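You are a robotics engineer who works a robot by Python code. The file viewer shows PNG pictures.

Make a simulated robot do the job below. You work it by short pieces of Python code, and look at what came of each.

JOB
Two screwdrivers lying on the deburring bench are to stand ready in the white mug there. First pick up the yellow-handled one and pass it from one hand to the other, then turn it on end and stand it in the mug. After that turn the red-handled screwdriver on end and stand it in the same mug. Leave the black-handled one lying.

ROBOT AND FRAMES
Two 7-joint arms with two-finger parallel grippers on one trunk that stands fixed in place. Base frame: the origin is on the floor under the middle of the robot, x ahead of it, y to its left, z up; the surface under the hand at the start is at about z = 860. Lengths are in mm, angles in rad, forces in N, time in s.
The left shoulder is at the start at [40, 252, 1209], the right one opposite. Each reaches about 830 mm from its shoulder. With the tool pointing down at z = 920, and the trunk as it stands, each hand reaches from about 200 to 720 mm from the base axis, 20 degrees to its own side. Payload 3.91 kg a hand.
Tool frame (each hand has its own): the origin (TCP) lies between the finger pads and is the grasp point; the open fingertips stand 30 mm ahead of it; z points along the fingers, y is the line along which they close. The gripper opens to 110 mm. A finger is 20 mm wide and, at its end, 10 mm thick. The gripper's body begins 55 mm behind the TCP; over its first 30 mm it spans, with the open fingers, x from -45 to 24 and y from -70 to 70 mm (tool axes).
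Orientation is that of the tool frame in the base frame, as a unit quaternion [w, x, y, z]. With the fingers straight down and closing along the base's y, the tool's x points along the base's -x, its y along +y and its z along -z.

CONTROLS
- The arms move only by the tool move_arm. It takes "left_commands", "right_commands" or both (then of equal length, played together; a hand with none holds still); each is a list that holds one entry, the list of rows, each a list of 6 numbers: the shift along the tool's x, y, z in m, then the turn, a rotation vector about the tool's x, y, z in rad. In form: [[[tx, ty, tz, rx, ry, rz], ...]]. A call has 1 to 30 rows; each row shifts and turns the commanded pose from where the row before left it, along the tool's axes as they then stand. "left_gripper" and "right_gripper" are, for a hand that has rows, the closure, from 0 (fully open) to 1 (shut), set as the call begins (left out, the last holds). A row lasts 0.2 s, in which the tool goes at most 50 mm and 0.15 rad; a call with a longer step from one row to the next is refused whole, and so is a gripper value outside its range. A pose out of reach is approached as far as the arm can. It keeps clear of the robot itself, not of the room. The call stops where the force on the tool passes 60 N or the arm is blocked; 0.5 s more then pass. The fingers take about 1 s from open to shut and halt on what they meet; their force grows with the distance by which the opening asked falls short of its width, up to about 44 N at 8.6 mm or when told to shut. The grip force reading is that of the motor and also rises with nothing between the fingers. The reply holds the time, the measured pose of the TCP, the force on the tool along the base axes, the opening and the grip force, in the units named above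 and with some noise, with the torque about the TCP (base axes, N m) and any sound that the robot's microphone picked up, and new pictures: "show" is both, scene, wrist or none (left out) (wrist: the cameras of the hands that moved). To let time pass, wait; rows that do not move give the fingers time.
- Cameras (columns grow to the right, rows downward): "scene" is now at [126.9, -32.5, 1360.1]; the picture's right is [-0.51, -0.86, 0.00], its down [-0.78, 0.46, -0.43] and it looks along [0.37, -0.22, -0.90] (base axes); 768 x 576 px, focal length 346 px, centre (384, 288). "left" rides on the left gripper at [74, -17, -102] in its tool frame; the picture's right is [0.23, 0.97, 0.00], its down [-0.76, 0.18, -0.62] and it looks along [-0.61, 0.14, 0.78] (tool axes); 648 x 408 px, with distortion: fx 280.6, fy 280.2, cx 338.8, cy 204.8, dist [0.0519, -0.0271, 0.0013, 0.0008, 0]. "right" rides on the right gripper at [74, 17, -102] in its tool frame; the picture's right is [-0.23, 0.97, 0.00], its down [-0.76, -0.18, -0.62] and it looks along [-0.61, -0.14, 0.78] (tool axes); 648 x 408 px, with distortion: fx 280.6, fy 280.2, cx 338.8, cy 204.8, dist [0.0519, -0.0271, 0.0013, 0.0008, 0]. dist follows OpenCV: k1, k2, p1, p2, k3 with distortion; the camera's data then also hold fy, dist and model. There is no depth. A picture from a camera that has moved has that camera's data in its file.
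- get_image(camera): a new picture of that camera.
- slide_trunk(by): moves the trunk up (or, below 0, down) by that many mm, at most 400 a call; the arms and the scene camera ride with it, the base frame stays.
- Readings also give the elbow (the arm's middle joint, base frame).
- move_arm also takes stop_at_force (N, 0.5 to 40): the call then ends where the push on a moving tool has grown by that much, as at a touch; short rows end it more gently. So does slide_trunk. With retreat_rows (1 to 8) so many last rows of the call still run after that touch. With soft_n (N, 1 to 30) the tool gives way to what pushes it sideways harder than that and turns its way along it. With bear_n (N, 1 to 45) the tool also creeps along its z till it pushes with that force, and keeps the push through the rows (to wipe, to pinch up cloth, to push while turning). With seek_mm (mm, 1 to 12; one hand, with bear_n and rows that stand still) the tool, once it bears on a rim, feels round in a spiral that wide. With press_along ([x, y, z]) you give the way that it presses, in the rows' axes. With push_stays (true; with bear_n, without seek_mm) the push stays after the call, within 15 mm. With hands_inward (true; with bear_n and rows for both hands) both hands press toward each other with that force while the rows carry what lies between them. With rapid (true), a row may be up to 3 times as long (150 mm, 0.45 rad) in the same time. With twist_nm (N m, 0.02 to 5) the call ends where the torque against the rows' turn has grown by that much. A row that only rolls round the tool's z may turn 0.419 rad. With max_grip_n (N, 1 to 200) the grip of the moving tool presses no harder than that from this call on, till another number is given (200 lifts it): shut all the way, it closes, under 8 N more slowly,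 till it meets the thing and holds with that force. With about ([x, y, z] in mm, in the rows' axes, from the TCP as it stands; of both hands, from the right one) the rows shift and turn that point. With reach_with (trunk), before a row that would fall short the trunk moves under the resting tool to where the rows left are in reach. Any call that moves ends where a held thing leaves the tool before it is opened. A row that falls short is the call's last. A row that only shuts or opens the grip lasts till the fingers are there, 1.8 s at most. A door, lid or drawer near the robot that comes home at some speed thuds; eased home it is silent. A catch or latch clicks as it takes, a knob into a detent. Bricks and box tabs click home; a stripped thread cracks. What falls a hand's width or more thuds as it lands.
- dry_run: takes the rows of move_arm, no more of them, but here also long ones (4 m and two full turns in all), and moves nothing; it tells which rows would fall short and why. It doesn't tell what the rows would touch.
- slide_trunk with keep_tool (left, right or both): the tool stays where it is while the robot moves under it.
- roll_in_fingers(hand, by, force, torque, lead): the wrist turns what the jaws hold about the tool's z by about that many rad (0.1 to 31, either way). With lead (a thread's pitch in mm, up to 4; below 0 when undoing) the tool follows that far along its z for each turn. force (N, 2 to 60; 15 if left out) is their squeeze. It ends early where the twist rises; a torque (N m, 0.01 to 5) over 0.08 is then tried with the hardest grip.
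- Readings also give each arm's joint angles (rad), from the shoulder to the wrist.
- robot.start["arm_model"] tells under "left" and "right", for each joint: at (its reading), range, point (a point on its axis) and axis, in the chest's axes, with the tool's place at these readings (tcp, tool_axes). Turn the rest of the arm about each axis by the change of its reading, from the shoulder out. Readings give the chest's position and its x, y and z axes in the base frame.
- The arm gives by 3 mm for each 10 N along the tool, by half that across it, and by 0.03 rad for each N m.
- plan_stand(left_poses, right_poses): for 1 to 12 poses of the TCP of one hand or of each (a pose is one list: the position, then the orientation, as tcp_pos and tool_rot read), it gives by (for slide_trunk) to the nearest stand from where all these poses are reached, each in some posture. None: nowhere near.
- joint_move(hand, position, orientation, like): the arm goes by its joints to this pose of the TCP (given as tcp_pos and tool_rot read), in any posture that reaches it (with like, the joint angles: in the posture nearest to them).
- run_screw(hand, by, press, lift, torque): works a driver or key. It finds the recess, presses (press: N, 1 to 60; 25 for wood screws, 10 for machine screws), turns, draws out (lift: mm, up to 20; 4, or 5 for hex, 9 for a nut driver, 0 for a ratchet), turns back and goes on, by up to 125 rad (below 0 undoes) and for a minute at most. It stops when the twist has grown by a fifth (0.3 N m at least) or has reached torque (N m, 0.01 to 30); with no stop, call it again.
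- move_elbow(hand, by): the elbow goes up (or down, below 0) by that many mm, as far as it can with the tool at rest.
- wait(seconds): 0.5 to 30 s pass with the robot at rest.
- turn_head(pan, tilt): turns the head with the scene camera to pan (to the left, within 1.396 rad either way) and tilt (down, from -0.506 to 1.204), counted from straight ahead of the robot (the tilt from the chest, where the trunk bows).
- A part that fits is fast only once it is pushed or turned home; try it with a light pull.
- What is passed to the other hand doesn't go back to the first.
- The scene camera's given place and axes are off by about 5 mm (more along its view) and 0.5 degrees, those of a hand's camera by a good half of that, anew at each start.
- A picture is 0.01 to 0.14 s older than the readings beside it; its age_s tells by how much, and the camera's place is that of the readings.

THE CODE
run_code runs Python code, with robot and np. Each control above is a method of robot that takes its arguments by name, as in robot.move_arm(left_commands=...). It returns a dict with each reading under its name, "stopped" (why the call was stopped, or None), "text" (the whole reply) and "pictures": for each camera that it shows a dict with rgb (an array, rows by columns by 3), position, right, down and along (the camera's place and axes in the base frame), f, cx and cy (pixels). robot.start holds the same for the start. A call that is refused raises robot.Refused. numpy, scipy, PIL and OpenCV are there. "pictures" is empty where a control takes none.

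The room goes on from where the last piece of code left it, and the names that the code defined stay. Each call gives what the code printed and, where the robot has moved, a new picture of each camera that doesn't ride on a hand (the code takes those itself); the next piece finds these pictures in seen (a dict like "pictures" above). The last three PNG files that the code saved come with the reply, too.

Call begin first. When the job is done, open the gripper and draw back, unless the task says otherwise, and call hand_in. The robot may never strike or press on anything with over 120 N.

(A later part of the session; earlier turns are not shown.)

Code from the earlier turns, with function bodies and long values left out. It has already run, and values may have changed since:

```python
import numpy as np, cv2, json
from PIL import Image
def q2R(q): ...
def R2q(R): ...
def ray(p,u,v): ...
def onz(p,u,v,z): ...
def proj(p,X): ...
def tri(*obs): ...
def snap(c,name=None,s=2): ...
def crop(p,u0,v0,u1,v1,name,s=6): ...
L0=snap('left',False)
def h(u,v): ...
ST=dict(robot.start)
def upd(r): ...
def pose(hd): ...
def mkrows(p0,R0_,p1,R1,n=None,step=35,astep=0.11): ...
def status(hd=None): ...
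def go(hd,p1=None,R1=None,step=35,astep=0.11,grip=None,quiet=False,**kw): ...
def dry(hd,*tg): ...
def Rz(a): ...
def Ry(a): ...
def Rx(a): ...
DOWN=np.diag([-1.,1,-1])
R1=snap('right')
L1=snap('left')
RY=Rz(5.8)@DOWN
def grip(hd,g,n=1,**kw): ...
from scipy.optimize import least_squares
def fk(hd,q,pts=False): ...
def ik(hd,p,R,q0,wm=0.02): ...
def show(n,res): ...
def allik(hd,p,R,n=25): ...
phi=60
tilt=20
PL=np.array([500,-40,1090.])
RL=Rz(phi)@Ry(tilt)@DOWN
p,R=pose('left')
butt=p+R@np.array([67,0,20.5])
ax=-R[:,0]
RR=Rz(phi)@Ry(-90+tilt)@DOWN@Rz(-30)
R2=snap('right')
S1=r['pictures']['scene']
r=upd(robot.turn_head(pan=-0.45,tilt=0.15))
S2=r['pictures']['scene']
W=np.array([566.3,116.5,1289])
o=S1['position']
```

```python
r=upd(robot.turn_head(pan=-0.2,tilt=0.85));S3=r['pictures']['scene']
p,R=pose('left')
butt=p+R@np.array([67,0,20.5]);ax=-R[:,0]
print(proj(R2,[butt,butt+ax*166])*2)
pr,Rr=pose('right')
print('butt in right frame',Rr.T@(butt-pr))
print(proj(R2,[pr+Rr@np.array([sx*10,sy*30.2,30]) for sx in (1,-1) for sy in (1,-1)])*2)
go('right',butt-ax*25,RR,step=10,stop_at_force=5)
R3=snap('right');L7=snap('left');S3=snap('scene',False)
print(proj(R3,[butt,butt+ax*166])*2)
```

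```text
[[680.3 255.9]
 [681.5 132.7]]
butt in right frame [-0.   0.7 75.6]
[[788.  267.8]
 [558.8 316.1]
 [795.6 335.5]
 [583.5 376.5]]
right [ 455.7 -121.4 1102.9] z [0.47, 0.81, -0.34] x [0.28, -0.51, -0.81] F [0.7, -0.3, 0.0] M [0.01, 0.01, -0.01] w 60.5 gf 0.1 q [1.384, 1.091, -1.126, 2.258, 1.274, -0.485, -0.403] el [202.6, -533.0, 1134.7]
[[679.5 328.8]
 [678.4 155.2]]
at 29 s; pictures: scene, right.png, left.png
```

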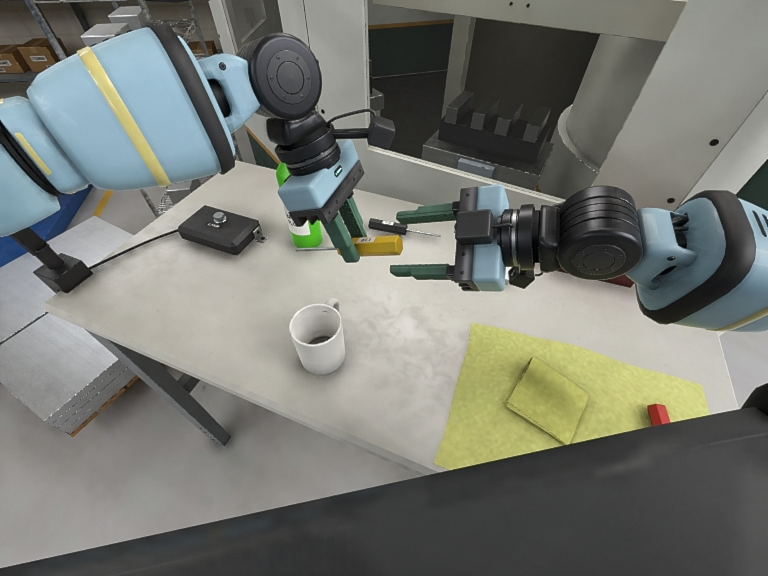

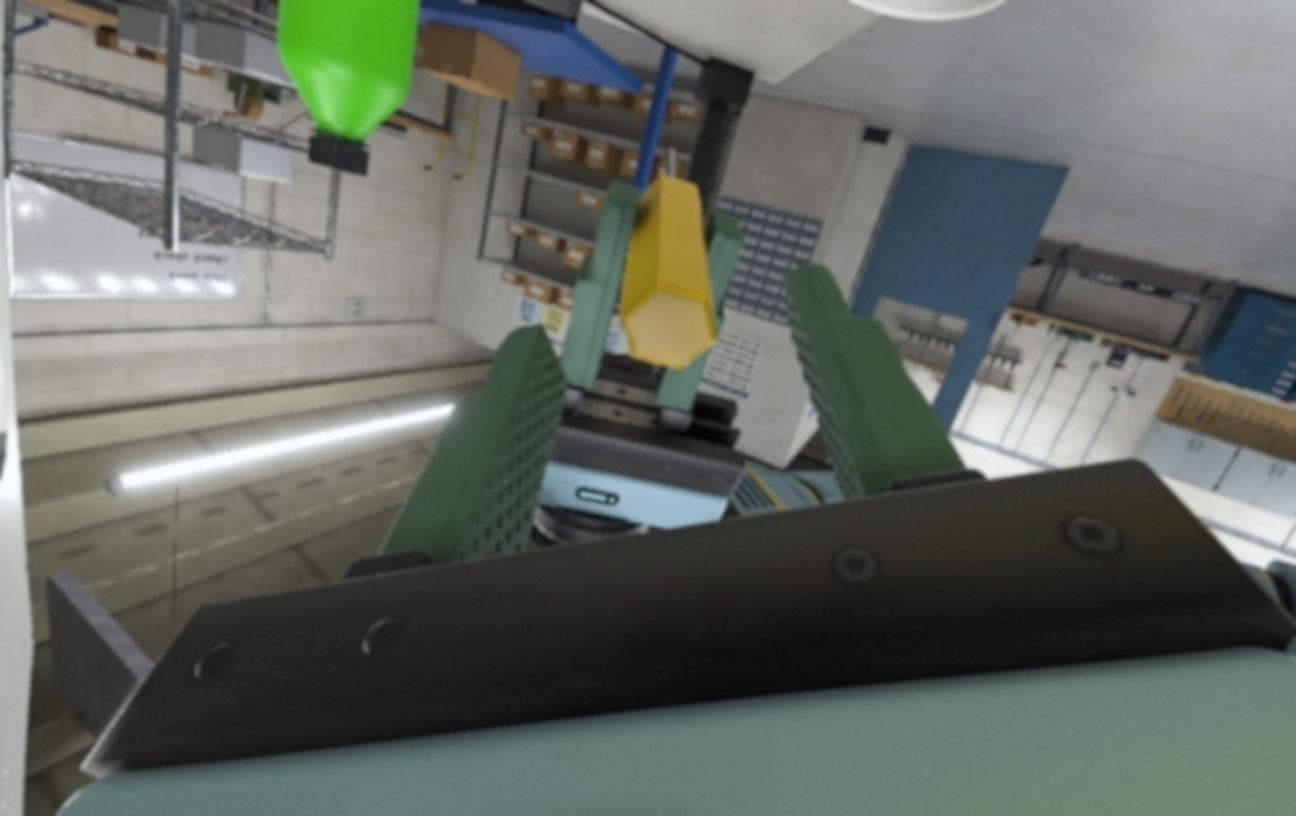

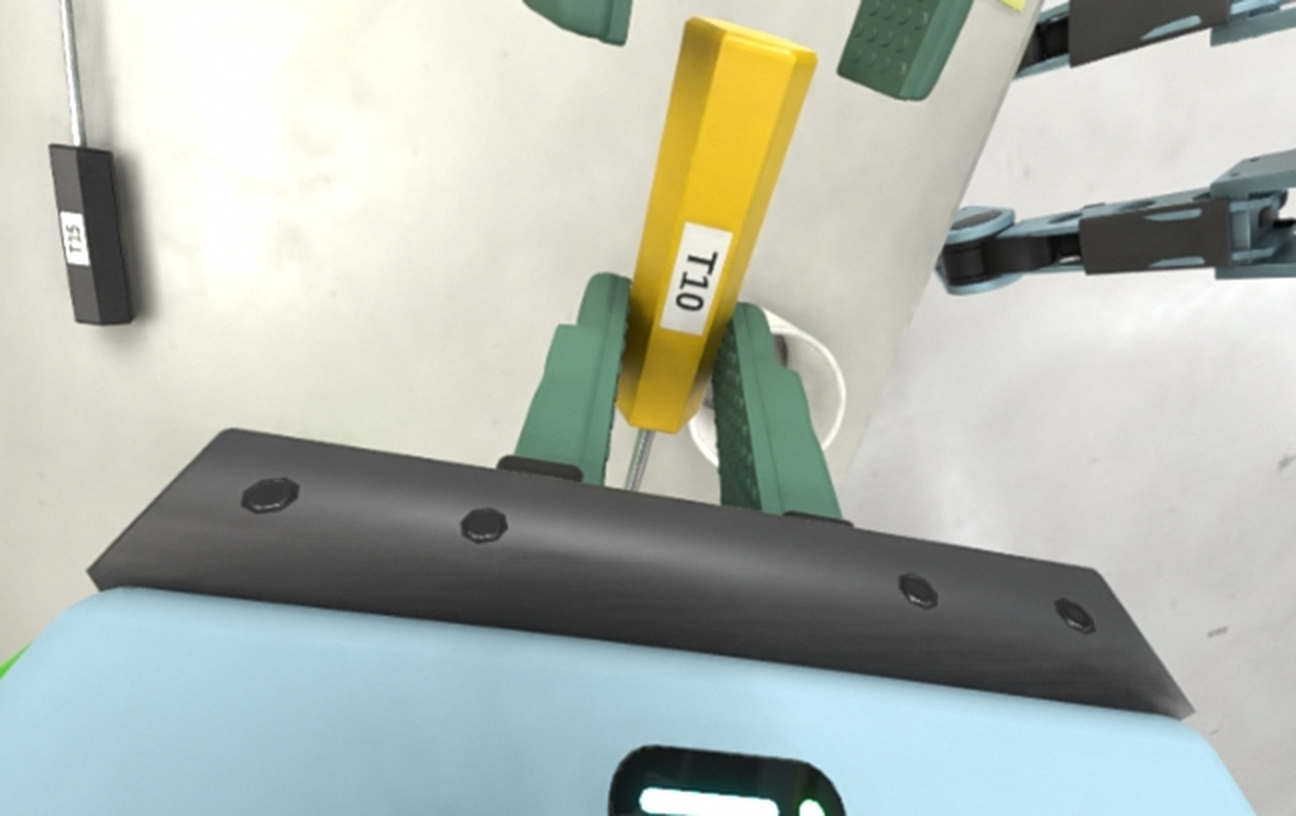

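```python
_go=go
def go(*a,**k):
    r=_go(*a,**k)
    for ln in r['text'].split('\n'):
        if not any(ln.startswith(s) for s in ('time_s','left_','right_','trunk','chest','head','left joints','right joints')): print('   >>',ln)
    return r
go('right',butt+ax*10-RR[:,1]*0.7,RR,step=7,stop_at_force=5)
L8=snap('left','a')
r=grip('right',1.0,max_grip_n=30)
r=upd(robot.wait(seconds=0.5));status()
R4=snap('right');L9=snap('left')
```

```text
right [ 471.3  -92.  1090.7] z [0.47, 0.82, -0.34] x [0.28, -0.5, -0.82] F [-0.2, 1.0, -1.0] M [-0.01, 0.0, -0.01] w 60.5 gf 0.1 q [1.367, 0.97, -1.133, 2.194, 1.155, -0.517, -0.339] el [229.7, -511.1, 1114.3]
right [ 471.   -92.  1090.3] z [0.47, 0.81, -0.34] x [0.28, -0.51, -0.81] F [-0.8, 0.0, -0.6] M [0.03, 0.0, 0.01] w 21.7 gf 29.4 q [1.367, 0.97, -1.134, 2.196, 1.157, -0.517, -0.339] el [229.7, -511.1, 1114.3]
left [ 502.2  -40.  1090.7] z [-0.17, -0.29, -0.94] x [-0.47, -0.82, 0.34] F [0.2, -1.3, -0.2] M [0.0, -0.03, 0.04] w 24.5 gf 27.7 q [2.018, 0.162, -1.578, 1.269, 1.977, -1.431, 2.143] el [372.0, 274.4, 1251.7]
right [ 471.   -92.  1090.2] z [0.47, 0.81, -0.34] x [0.28, -0.51, -0.81] F [-1.9, 0.4, -0.2] M [0.01, -0.02, 0.02] w 22.0 gf 29.2 q [1.367, 0.972, -1.134, 2.196, 1.157, -0.517, -0.339] el [229.7, -511.1, 1114.3]
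at 33 s; pictures: scene, a.png, right.png, left.png
```

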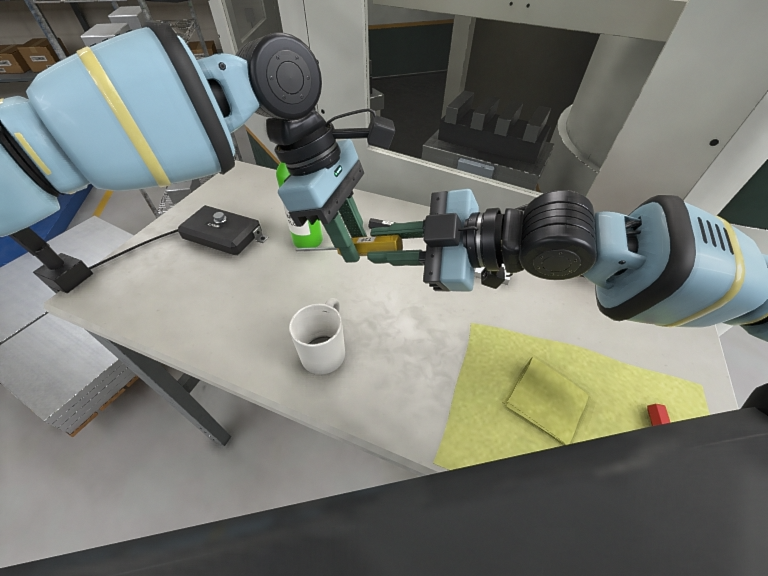

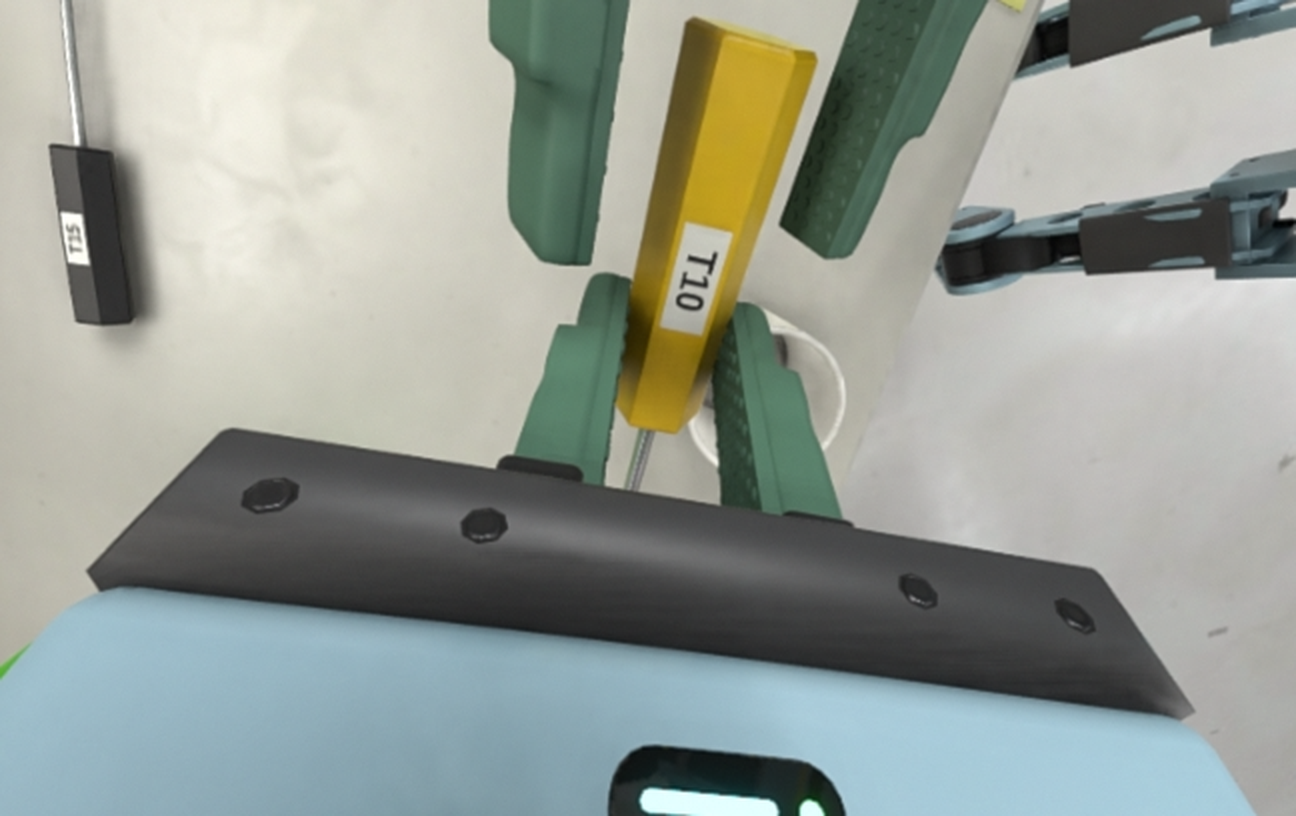

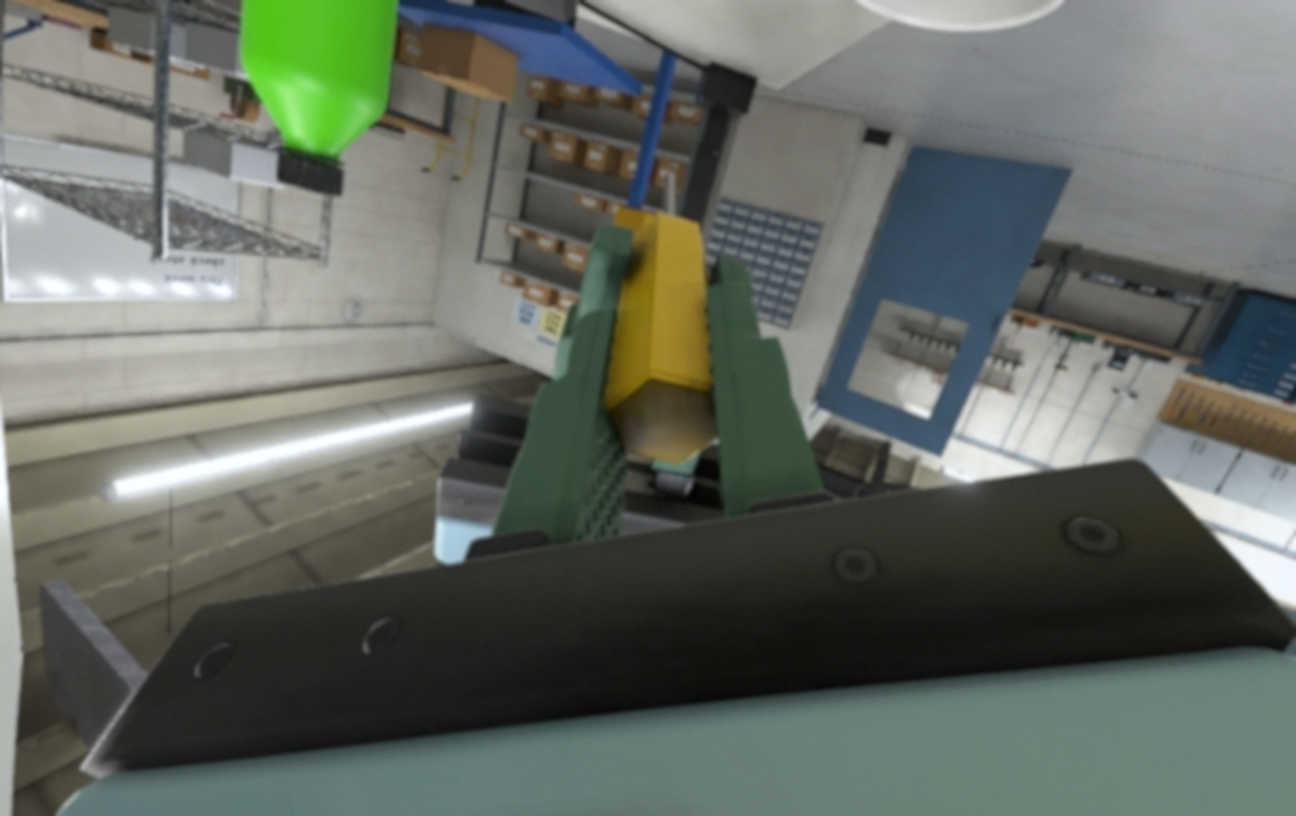

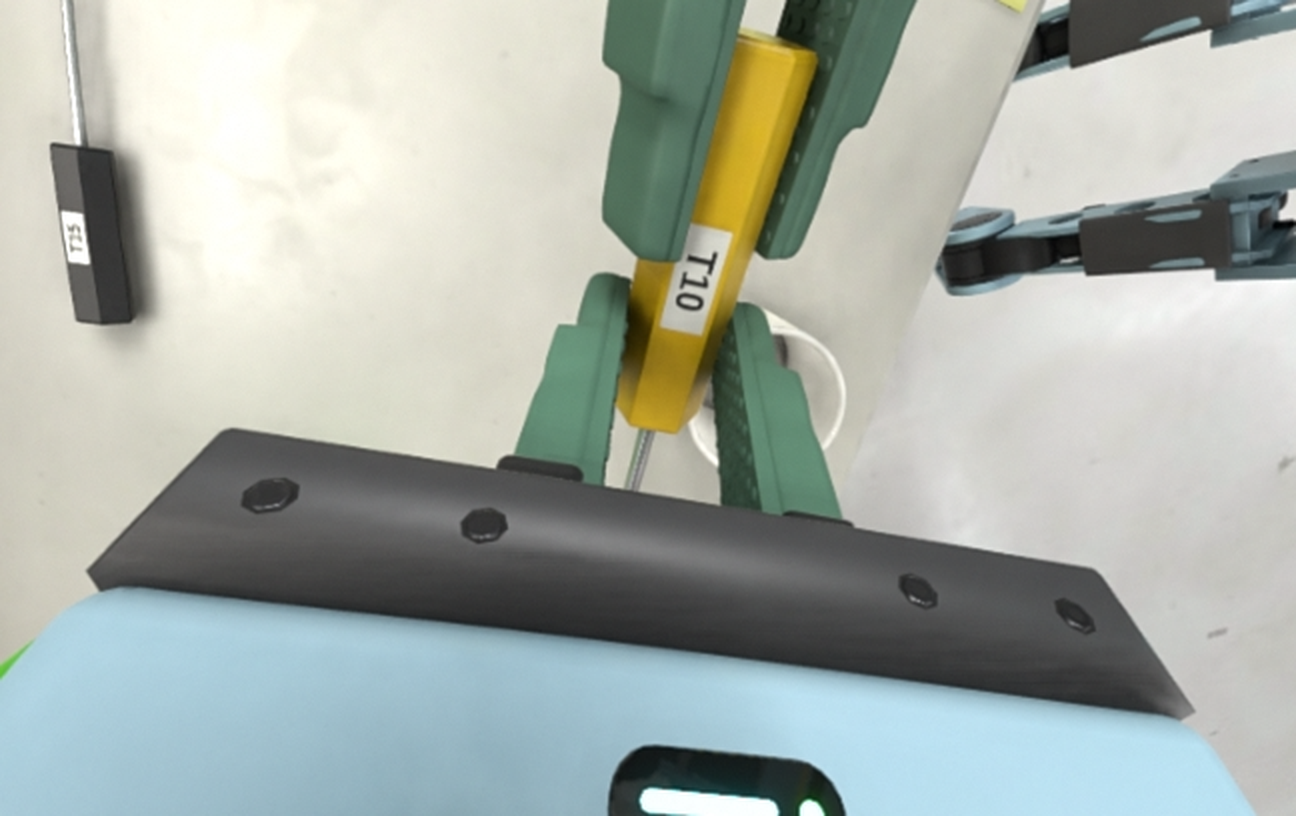

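```python
r=grip('left',0.3)
pl,Rl=pose('left');pr,Rr=pose('right')
go('right',pr+Rl[:,2]*35-Rr[:,2]*15,Rr,step=12)
S4=snap('scene',False);L10=snap('left');R5=snap('right')
RLv=Rz(-70)@Ry(-20)@DOWN
dry('left',([430,110,1100],Rz(20)@DOWN),([380,250,1090],RLv))
q=np.array(ST['left_joint angles'])
for p,R in [([430,110,1100],Rz(20)@DOWN),([380,250,1090],RLv)]:
    res=ik('left',np.array(p,float),R,q,wm=0.005);q=res[0];show('L',res);print(fk('left',q,True)[2][5])
```

```text
left [ 502.2  -40.1 1090.7] z [-0.17, -0.29, -0.94] x [-0.47, -0.82, 0.34] F [-0.7, -0.2, -0.8] M [-0.01, -0.01, 0.0] w 77.0 gf 0.1 q [2.018, 0.164, -1.578, 1.269, 1.977, -1.431, 2.145] el [372.0, 274.4, 1251.7]
right [ 458.6 -114.1 1061.7] z [0.47, 0.81, -0.34] x [0.28, -0.51, -0.81] F [0.4, 0.6, -0.5] M [-0.02, -0.01, 0.0] w 22.0 gf 29.2 q [1.292, 1.052, -1.166, 2.213, 1.175, -0.421, -0.421] el [203.7, -527.6, 1113.5]
every row is in reach
L [2.17, 0.55, -1.67, 1.89, 1.82, -1.54, 1.67] err 0.0 marg 0.46 el [ 327.2  400.9 1290.9]
[ 430.  110. 1290.]
L [1.93, 1.23, -1.42, 2.26, 1.77, -1.37, -0.19] err 0.0 marg 0.26 el [ 177.5  556.9 1220.6]
[ 357.7  311.1 1268.5]
at 35 s; pictures: scene, left.png, right.png
```

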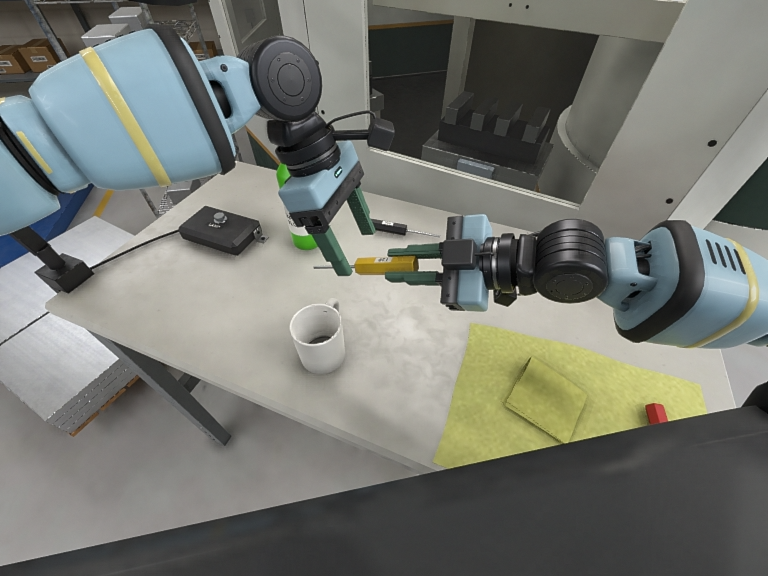

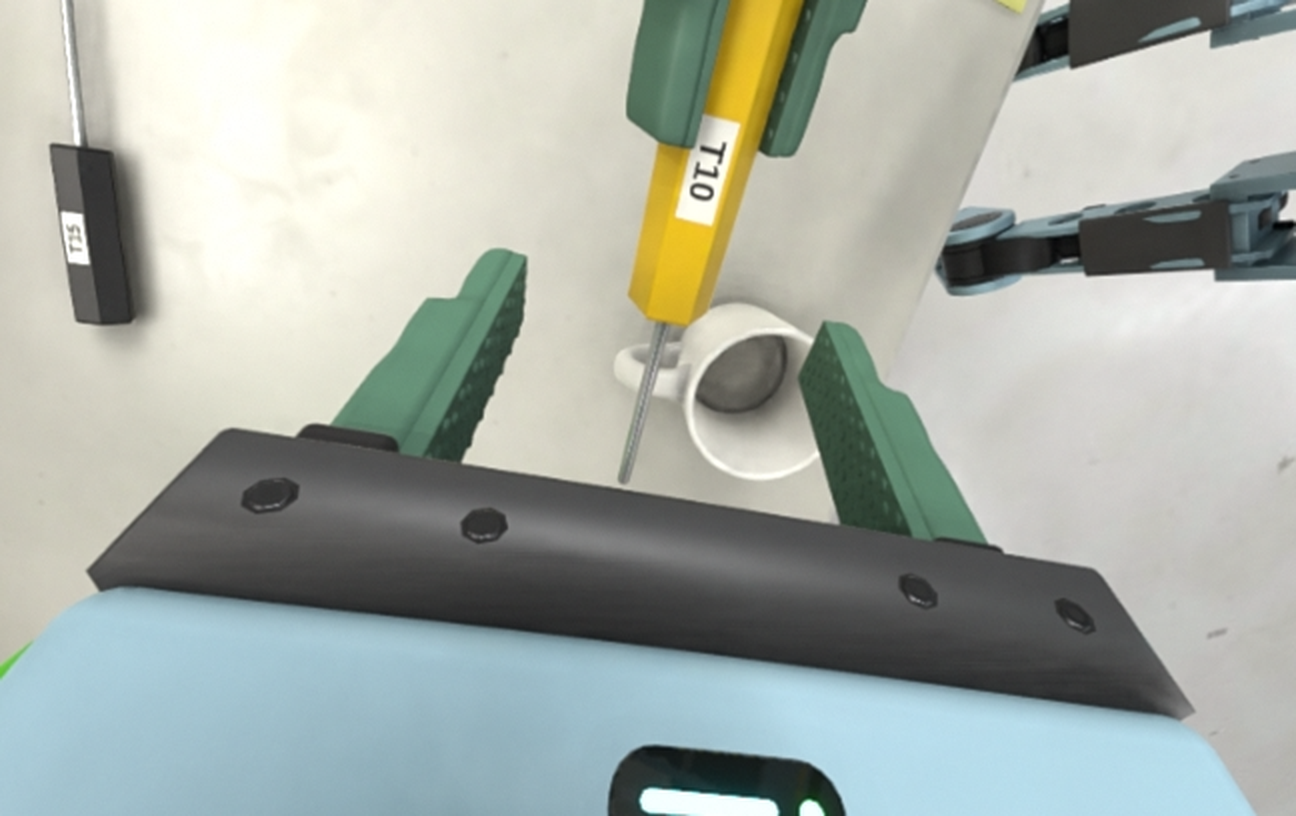

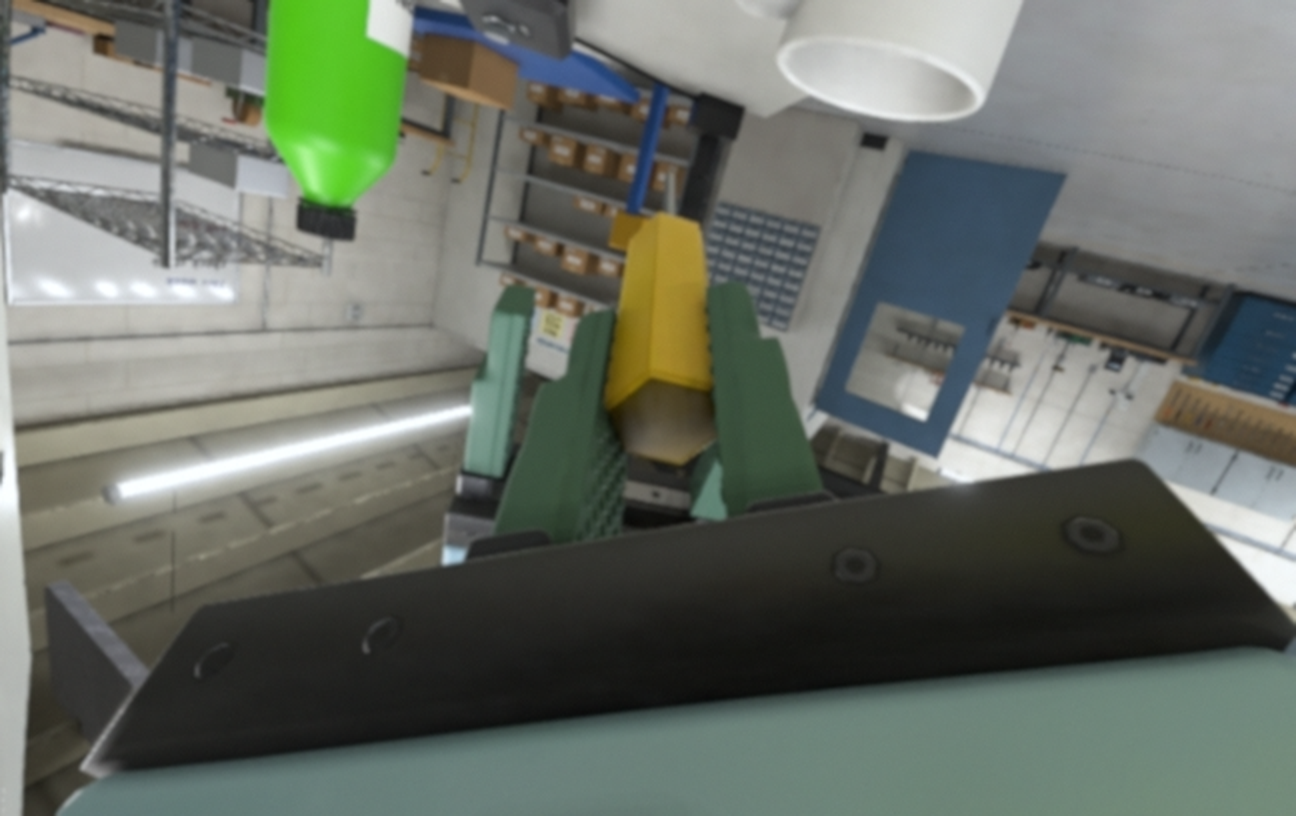

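```python
print('lamp base',onz(S4,65,288,860))
go('left',[420,110,1095],Rz(20)@DOWN,step=25)
RLv=Rz(-65)@Ry(-25)@DOWN
go('left',[380,240,1050],RLv,step=25)
L11=snap('left');S5=snap('scene','s')
```

```text
lamp base [728.  518.2 860. ]
left [ 421.6  110.6 1092.9] z [0.0, 0.0, -1.0] x [-0.94, -0.34, -0.0] F [-0.7, 0.9, 0.2] M [-0.01, 0.03, 0.01] w 77.0 gf 0.1 q [2.135, 0.565, -1.634, 1.937, 1.785, -1.564, 1.71] el [327.0, 406.7, 1282.4]
left [ 378.7  238.2 1048.2] z [0.18, -0.39, -0.9] x [-0.38, 0.82, -0.43] F [0.1, 0.3, 0.4] M [0.0, 0.02, -0.06] w 77.0 gf 0.1 q [1.932, 1.279, -1.585, 2.321, 1.648, -1.141, -0.106] el [163.2, 564.0, 1216.7]
at 41 s; pictures: scene, left.png, s.png
```

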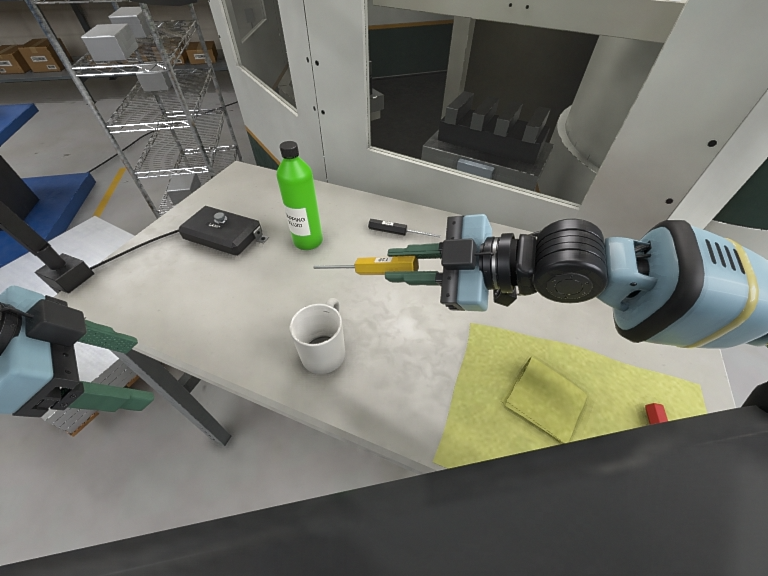

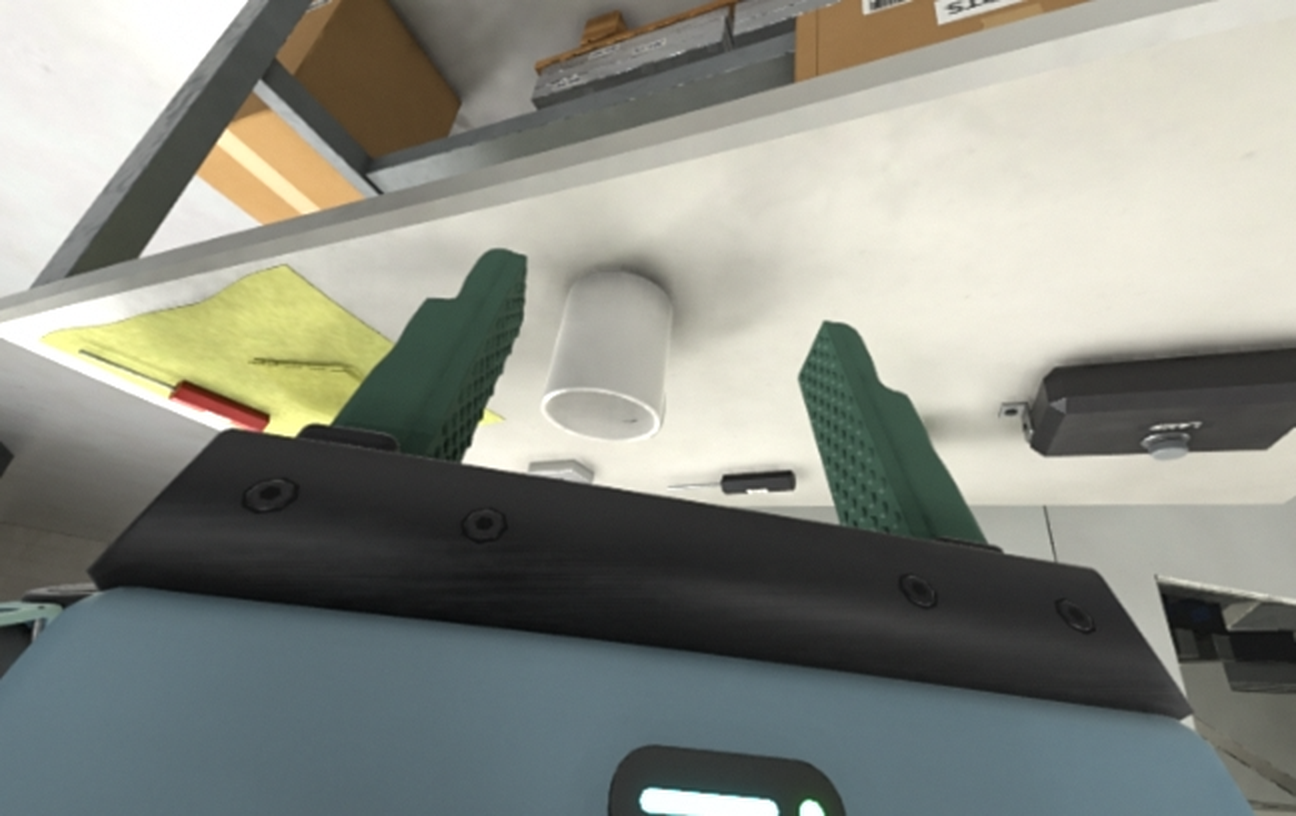

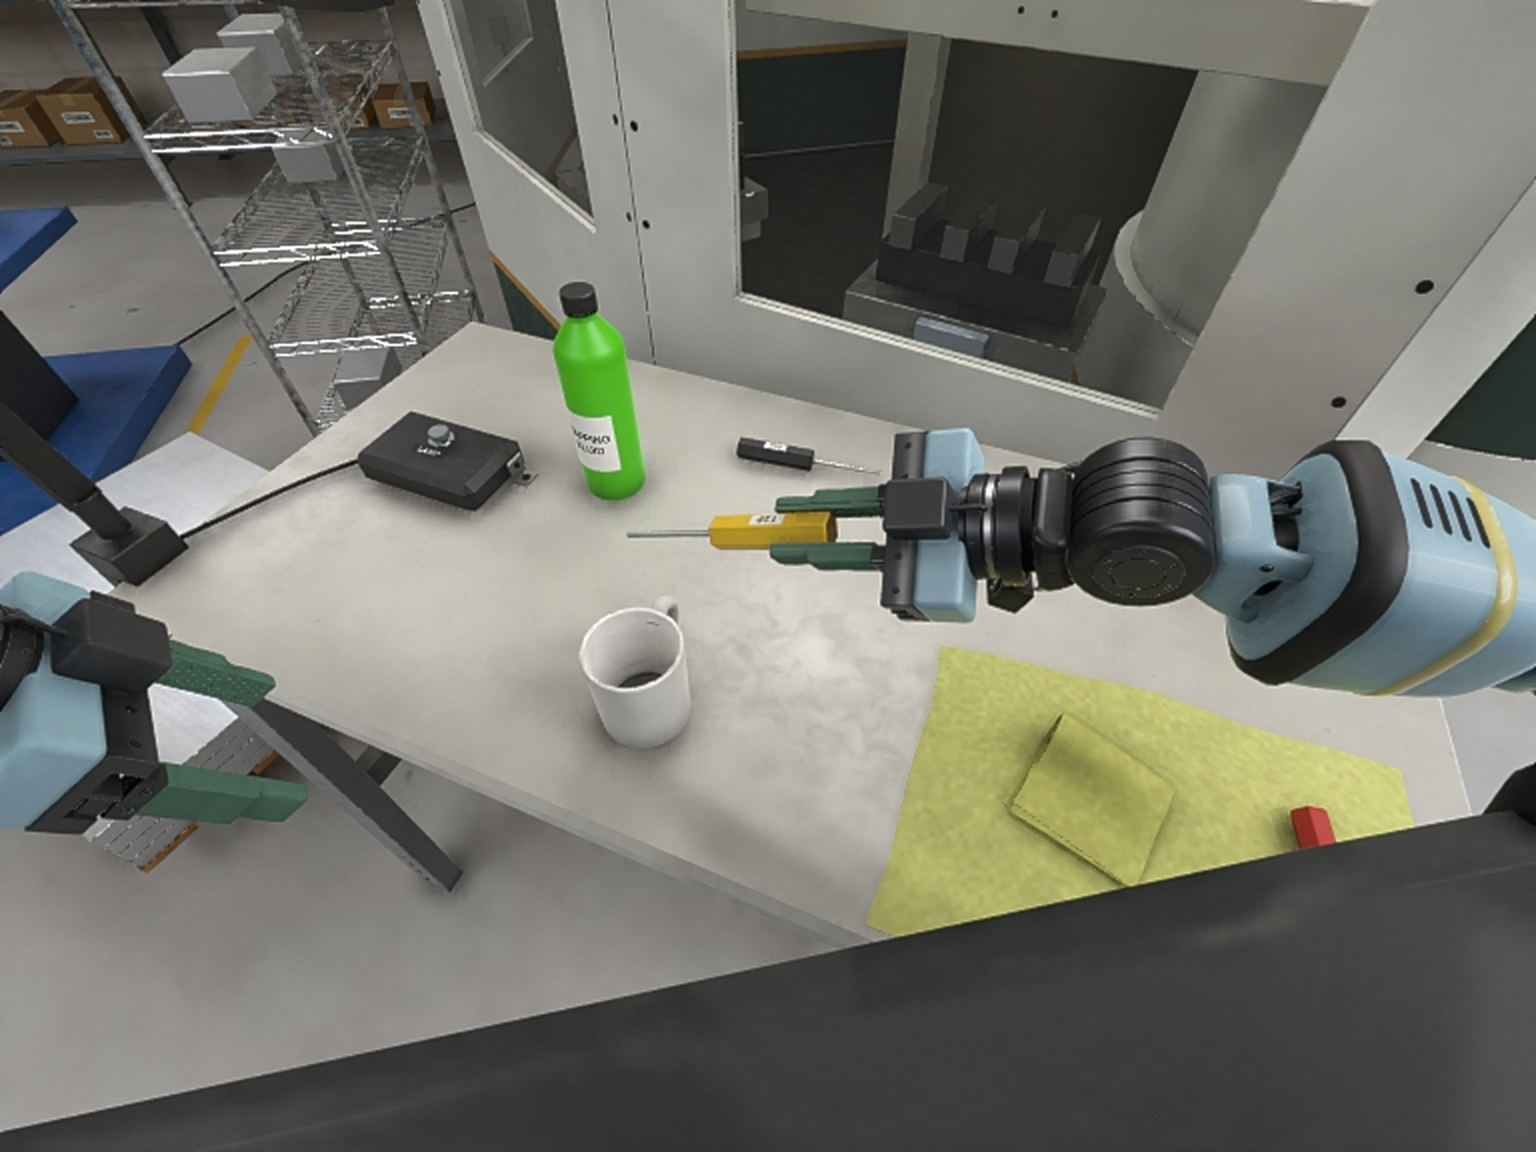

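```python
obs=[(L11,[(541,403),(663,425),(590,387),(615,442)]),(L10,[(685,405),(768,479),(750,330)]),(L0,[(543,238),(650,240),(597,193),(600,294)]),(R5,[(777,55),(986,97),(925,121),(840,35)]),(L1,[(545,82),(470,63),(612,38)])]
def f(x):
    return [np.linalg.norm(onz(p,*h(*uv),x[2])[:2]-x[:2])-x[3] for p,l in obs for uv in l]
s=least_squares(f,[461,22,957,40]);print(s.x,np.array(f(s.x)))
MUG=s.x.copy()
pr,Rr=pose('right')
T,e=tri((L10,*h(624,482)),(R5,*h(671,172)),(S5,*h(628,535)));print(T,e,Rr.T@(T-pr))
T,e=tri((L10,*h(624,482)),(R5,*h(671,172)));print(T,e,Rr.T@(T-pr))
print('red',tri((L11,*h(80,351)),(R1,*h(575,92))),tri((L11,*h(268,421)),(R1,*h(534,314))),tri((L11,*h(176,392)),(R1,*h(555,200))))
```

```text
[463.3  25.3 955.1  40.2] [ 0.9 -0.8  1.9 -1.1  1.2 -0.5 -1.2  0.6 -0.5 -0.4 -1.7  3.3 -3.2  2.6  1.8 -1.4 -1.  -0.4]
[ 536.3   14.9 1006.6] [2.4, 1.8, 0.9] [  1.5  -1.9 160.1]
[ 536.4   16.  1005.9] [2.0, 2.0] [  1.6  -1.4 161.3]
red (array([ 114.1, -404.8,  869.2]), [1.8, 1.8]) (array([ 271.1, -473.4,  865.6]), [1.0, 1.0]) (array([ 189.3, -435.8,  872.8]), [2.1, 2.1])
at 41 s; pictures: none, as the robot has not moved
```

```python
TIP=np.array([1,-1,159.])
def tippose(tip,R,off=None):
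    off=TIP if off is None else off
    return np.array(tip,float)-R@off,R
AZ=65
def RI(th): return Rz(AZ)@Ry(th)@DOWN@Rz(-30)
u=np.array([np.cos(np.radians(AZ)),np.sin(np.radians(AZ)),0]);v=np.array([-u[1],u[0],0])
C=np.array([MUG[0],MUG[1],0])
way=[tippose([500,0,1010],RI(-45)),tippose(C+[0,0,985],RI(-15)),tippose(C+[0,0,930],RI(0)),tippose(C-u*4+[0,0,880],RI(13)),tippose(C-u*4+[0,0,866],RI(17))]
dry('right',*way)
q=np.array(ST['right_joint angles'])
for p,R in way:
    res=ik('right',p,R,q,wm=0.005);q=res[0];show(p,res);w=fk('right',q,True)[2][5];print('   wrist',w,np.linalg.norm(w-[605,110,1318]))
go('right',*way[0],step=20,astep=0.08)
go('right',*way[1],step=20,astep=0.08)
R6=snap('right');L12=snap('left')
```

```text
every row is in reach
[ 451.4 -101.1 1122.7] [1.68, 0.88, -1.17, 2.15, 1.51, -1.06, -0.41] err 0.0 marg 0.37 el [ 269.3 -492.2 1173.2]
   wrist [ 394.5 -222.8 1257. ] 398.46905774164134
[ 444.8  -11.1 1138.7] [2.08, 0.39, -1.46, 1.8, 1.71, -1.46, -0.23] err 0.0 marg 0.55 el [ 352.1 -352.  1274.3]
   wrist [ 424.   -55.6 1322.2] 245.40619097793942
[ 462.2   26.2 1089. ] [2.1, 0.13, -1.64, 1.49, 1.79, -1.55, -0.31] err 0.0 marg 0.46 el [ 366.2 -267.1 1279.8]
   wrist [ 462.2   26.2 1279. ] 170.1254172637148
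[ 475.7   55.  1034.8] [2.03, -0.11, -1.75, 1.14, 1.81, -1.68, -0.43] err 0.0 marg 0.29 el [ 364.5 -184.9 1250.8]
   wrist [ 493.6   93.8 1220. ] 149.2530537536435
[ 480.2   64.7 1017.9] [1.98, -0.21, -1.78, 0.99, 1.79, -1.73, -0.48] err 0.0 marg 0.2 el [ 358.6 -155.1 1234.7]
   wrist [ 503.6  115.1 1199.6] 155.95759794626844
right [ 450.8 -100.3 1123.8] z [0.3, 0.64, -0.71] x [0.19, -0.77, -0.61] F [0.0, -0.6, -0.1] M [0.0, 0.01, -0.03] w 22.0 gf 29.1 q [1.684, 0.881, -1.171, 2.143, 1.511, -1.068, -0.41] el [269.7, -492.8, 1174.8]
right [ 444.9  -13.4 1138.2] z [0.12, 0.24, -0.96] x [0.1, -0.97, -0.23] F [-0.1, -0.7, 0.1] M [-0.02, 0.0, 0.04] w 22.0 gf 28.9 q [1.97, 0.386, -1.339, 1.806, 1.628, -1.553, -0.225] el [356.4, -349.6, 1244.3]
at 44 s; pictures: scene, right.png, left.png
```

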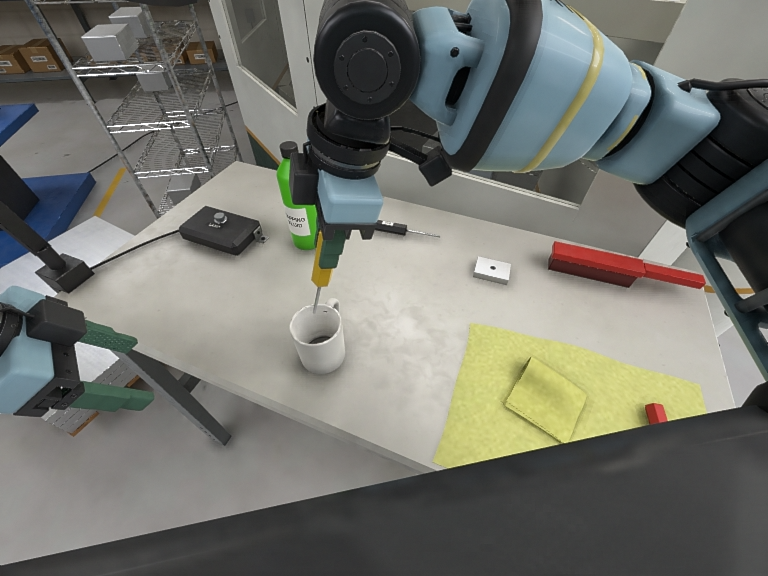

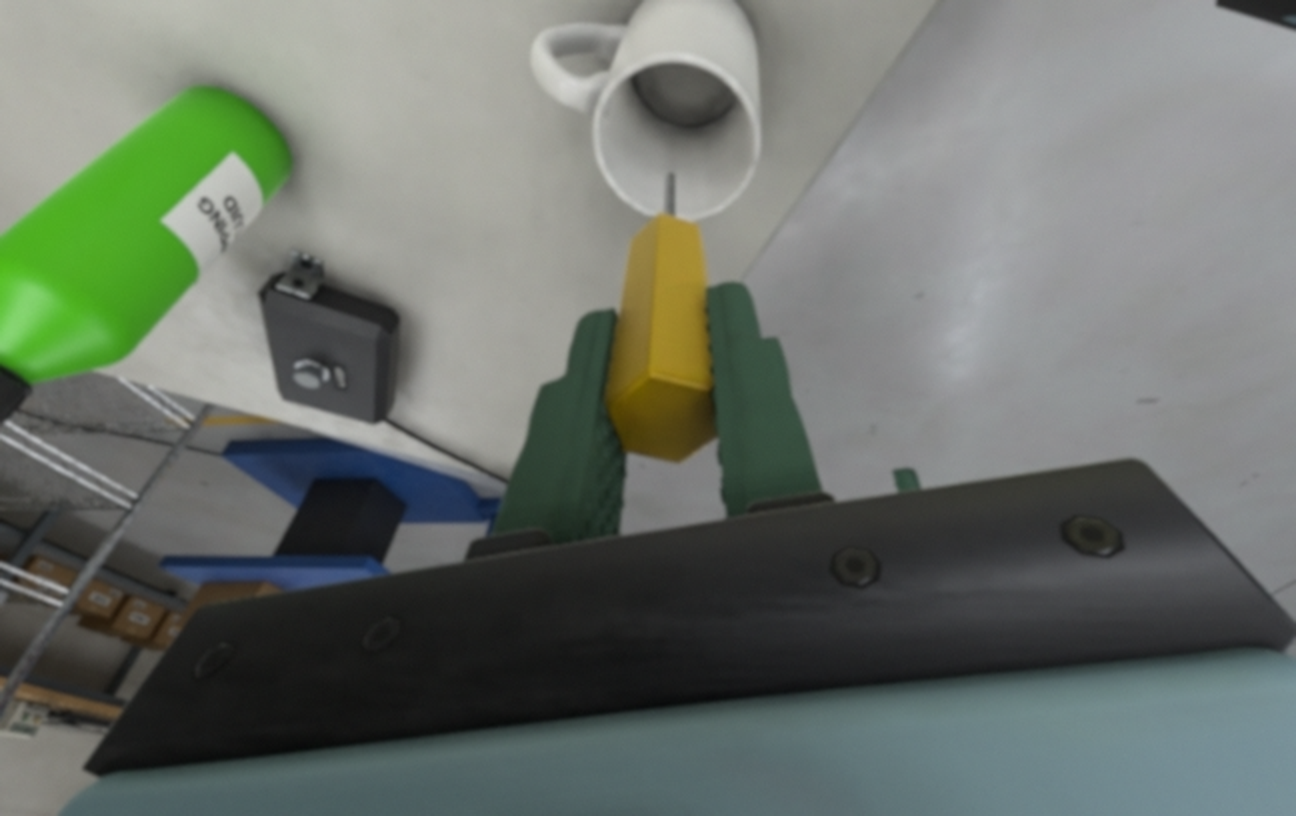

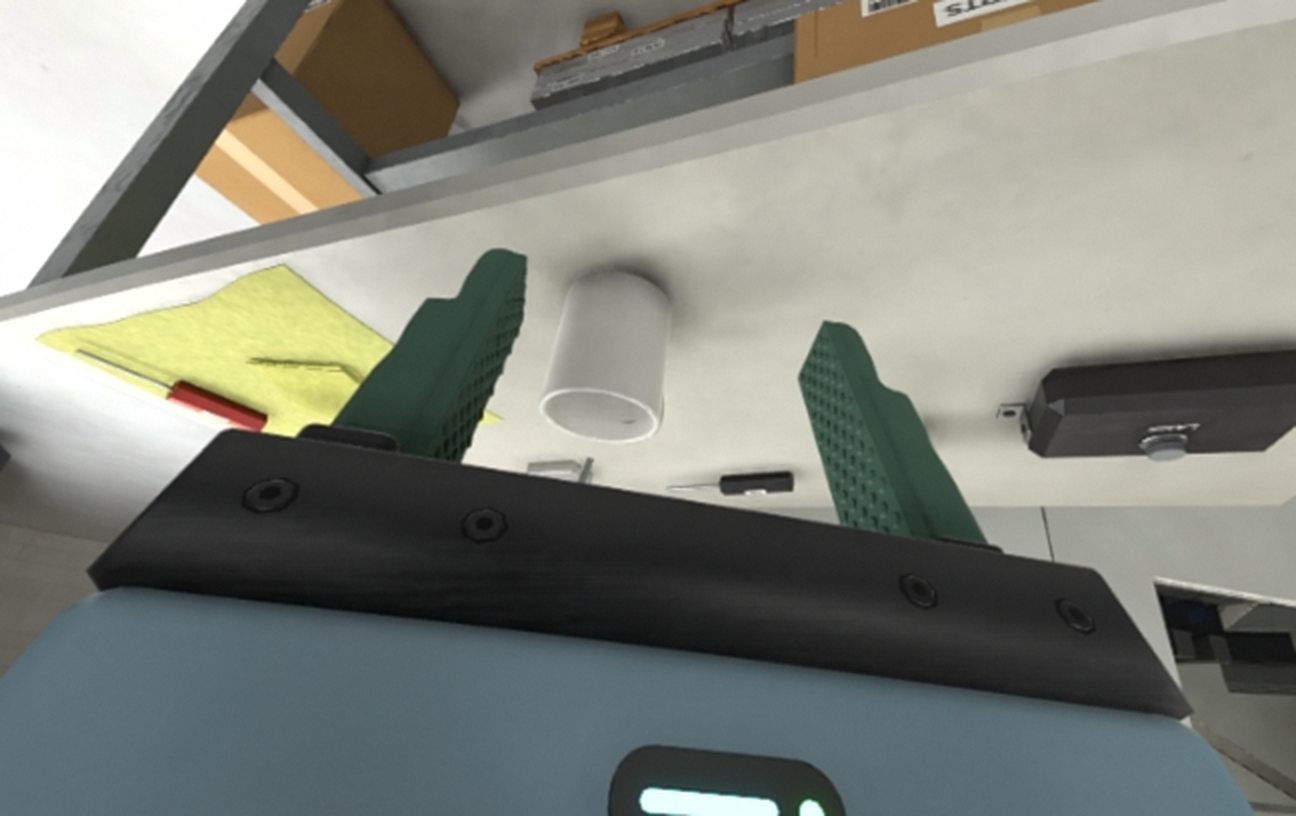

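```python
pr,Rr=pose('right')
T,e=tri((L12,*h(590,457)),(R6,*h(671,173)));print(T,e,Rr.T@(T-pr))
P=np.array([onz(R6,*h(*uv),955) for uv in [(594,135),(761,140),(680,53),(690,221)]]);print(P)
s=least_squares(lambda x:np.linalg.norm(P[:,:2]-x[:2],axis=1)-x[2],[463,25,40]);print(s.x)
go('left',[385,240,1040],Rz(-65)@Ry(-40)@DOWN,step=25,astep=0.08)
go('right',*way[2],step=12,astep=0.06,stop_at_force=5)
go('right',*tippose(C-u*4+[0,0,885],RI(10)),step=12,astep=0.04,stop_at_force=4)
R7=snap('right');L13=snap('left')
```

```text
[464.1  22.5 982.1] [3.0, 3.0] [  2.8  -0.1 161.3]
[[505.7  16.8 955. ]
 [427.   27.5 955. ]
 [459.7 -13.1 955. ]
 [465.9  67.5 955. ]]
[467.   26.9  40.3]
left [ 386.3  240.9 1040.4] z [0.27, -0.58, -0.77] x [-0.33, 0.69, -0.64] F [0.0, -0.3, 0.4] M [-0.04, 0.01, -0.01] w 77.0 gf 0.0 q [1.82, 1.405, -1.587, 2.314, 1.709, -0.848, -0.304] el [124.1, 574.4, 1204.0]
right [ 462.3   26.4 1088.6] z [-0.0, -0.0, -1.0] x [0.09, -1.0, 0.0] F [-0.4, 0.6, -0.5] M [-0.01, 0.01, -0.04] w 22.0 gf 29.3 q [1.962, 0.127, -1.464, 1.487, 1.641, -1.698, -0.291] el [370.6, -266.5, 1240.9]
right [ 473.3   48.7 1042.8] z [-0.07, -0.16, -0.99] x [0.09, -0.98, 0.15] F [0.0, 0.4, 0.3] M [-0.03, 0.0, 0.01] w 22.0 gf 29.2 q [1.925, -0.042, -1.569, 1.241, 1.632, -1.756, -0.374] el [370.7, -209.8, 1224.4]
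at 51 s; pictures: scene, right.png, left.png
```

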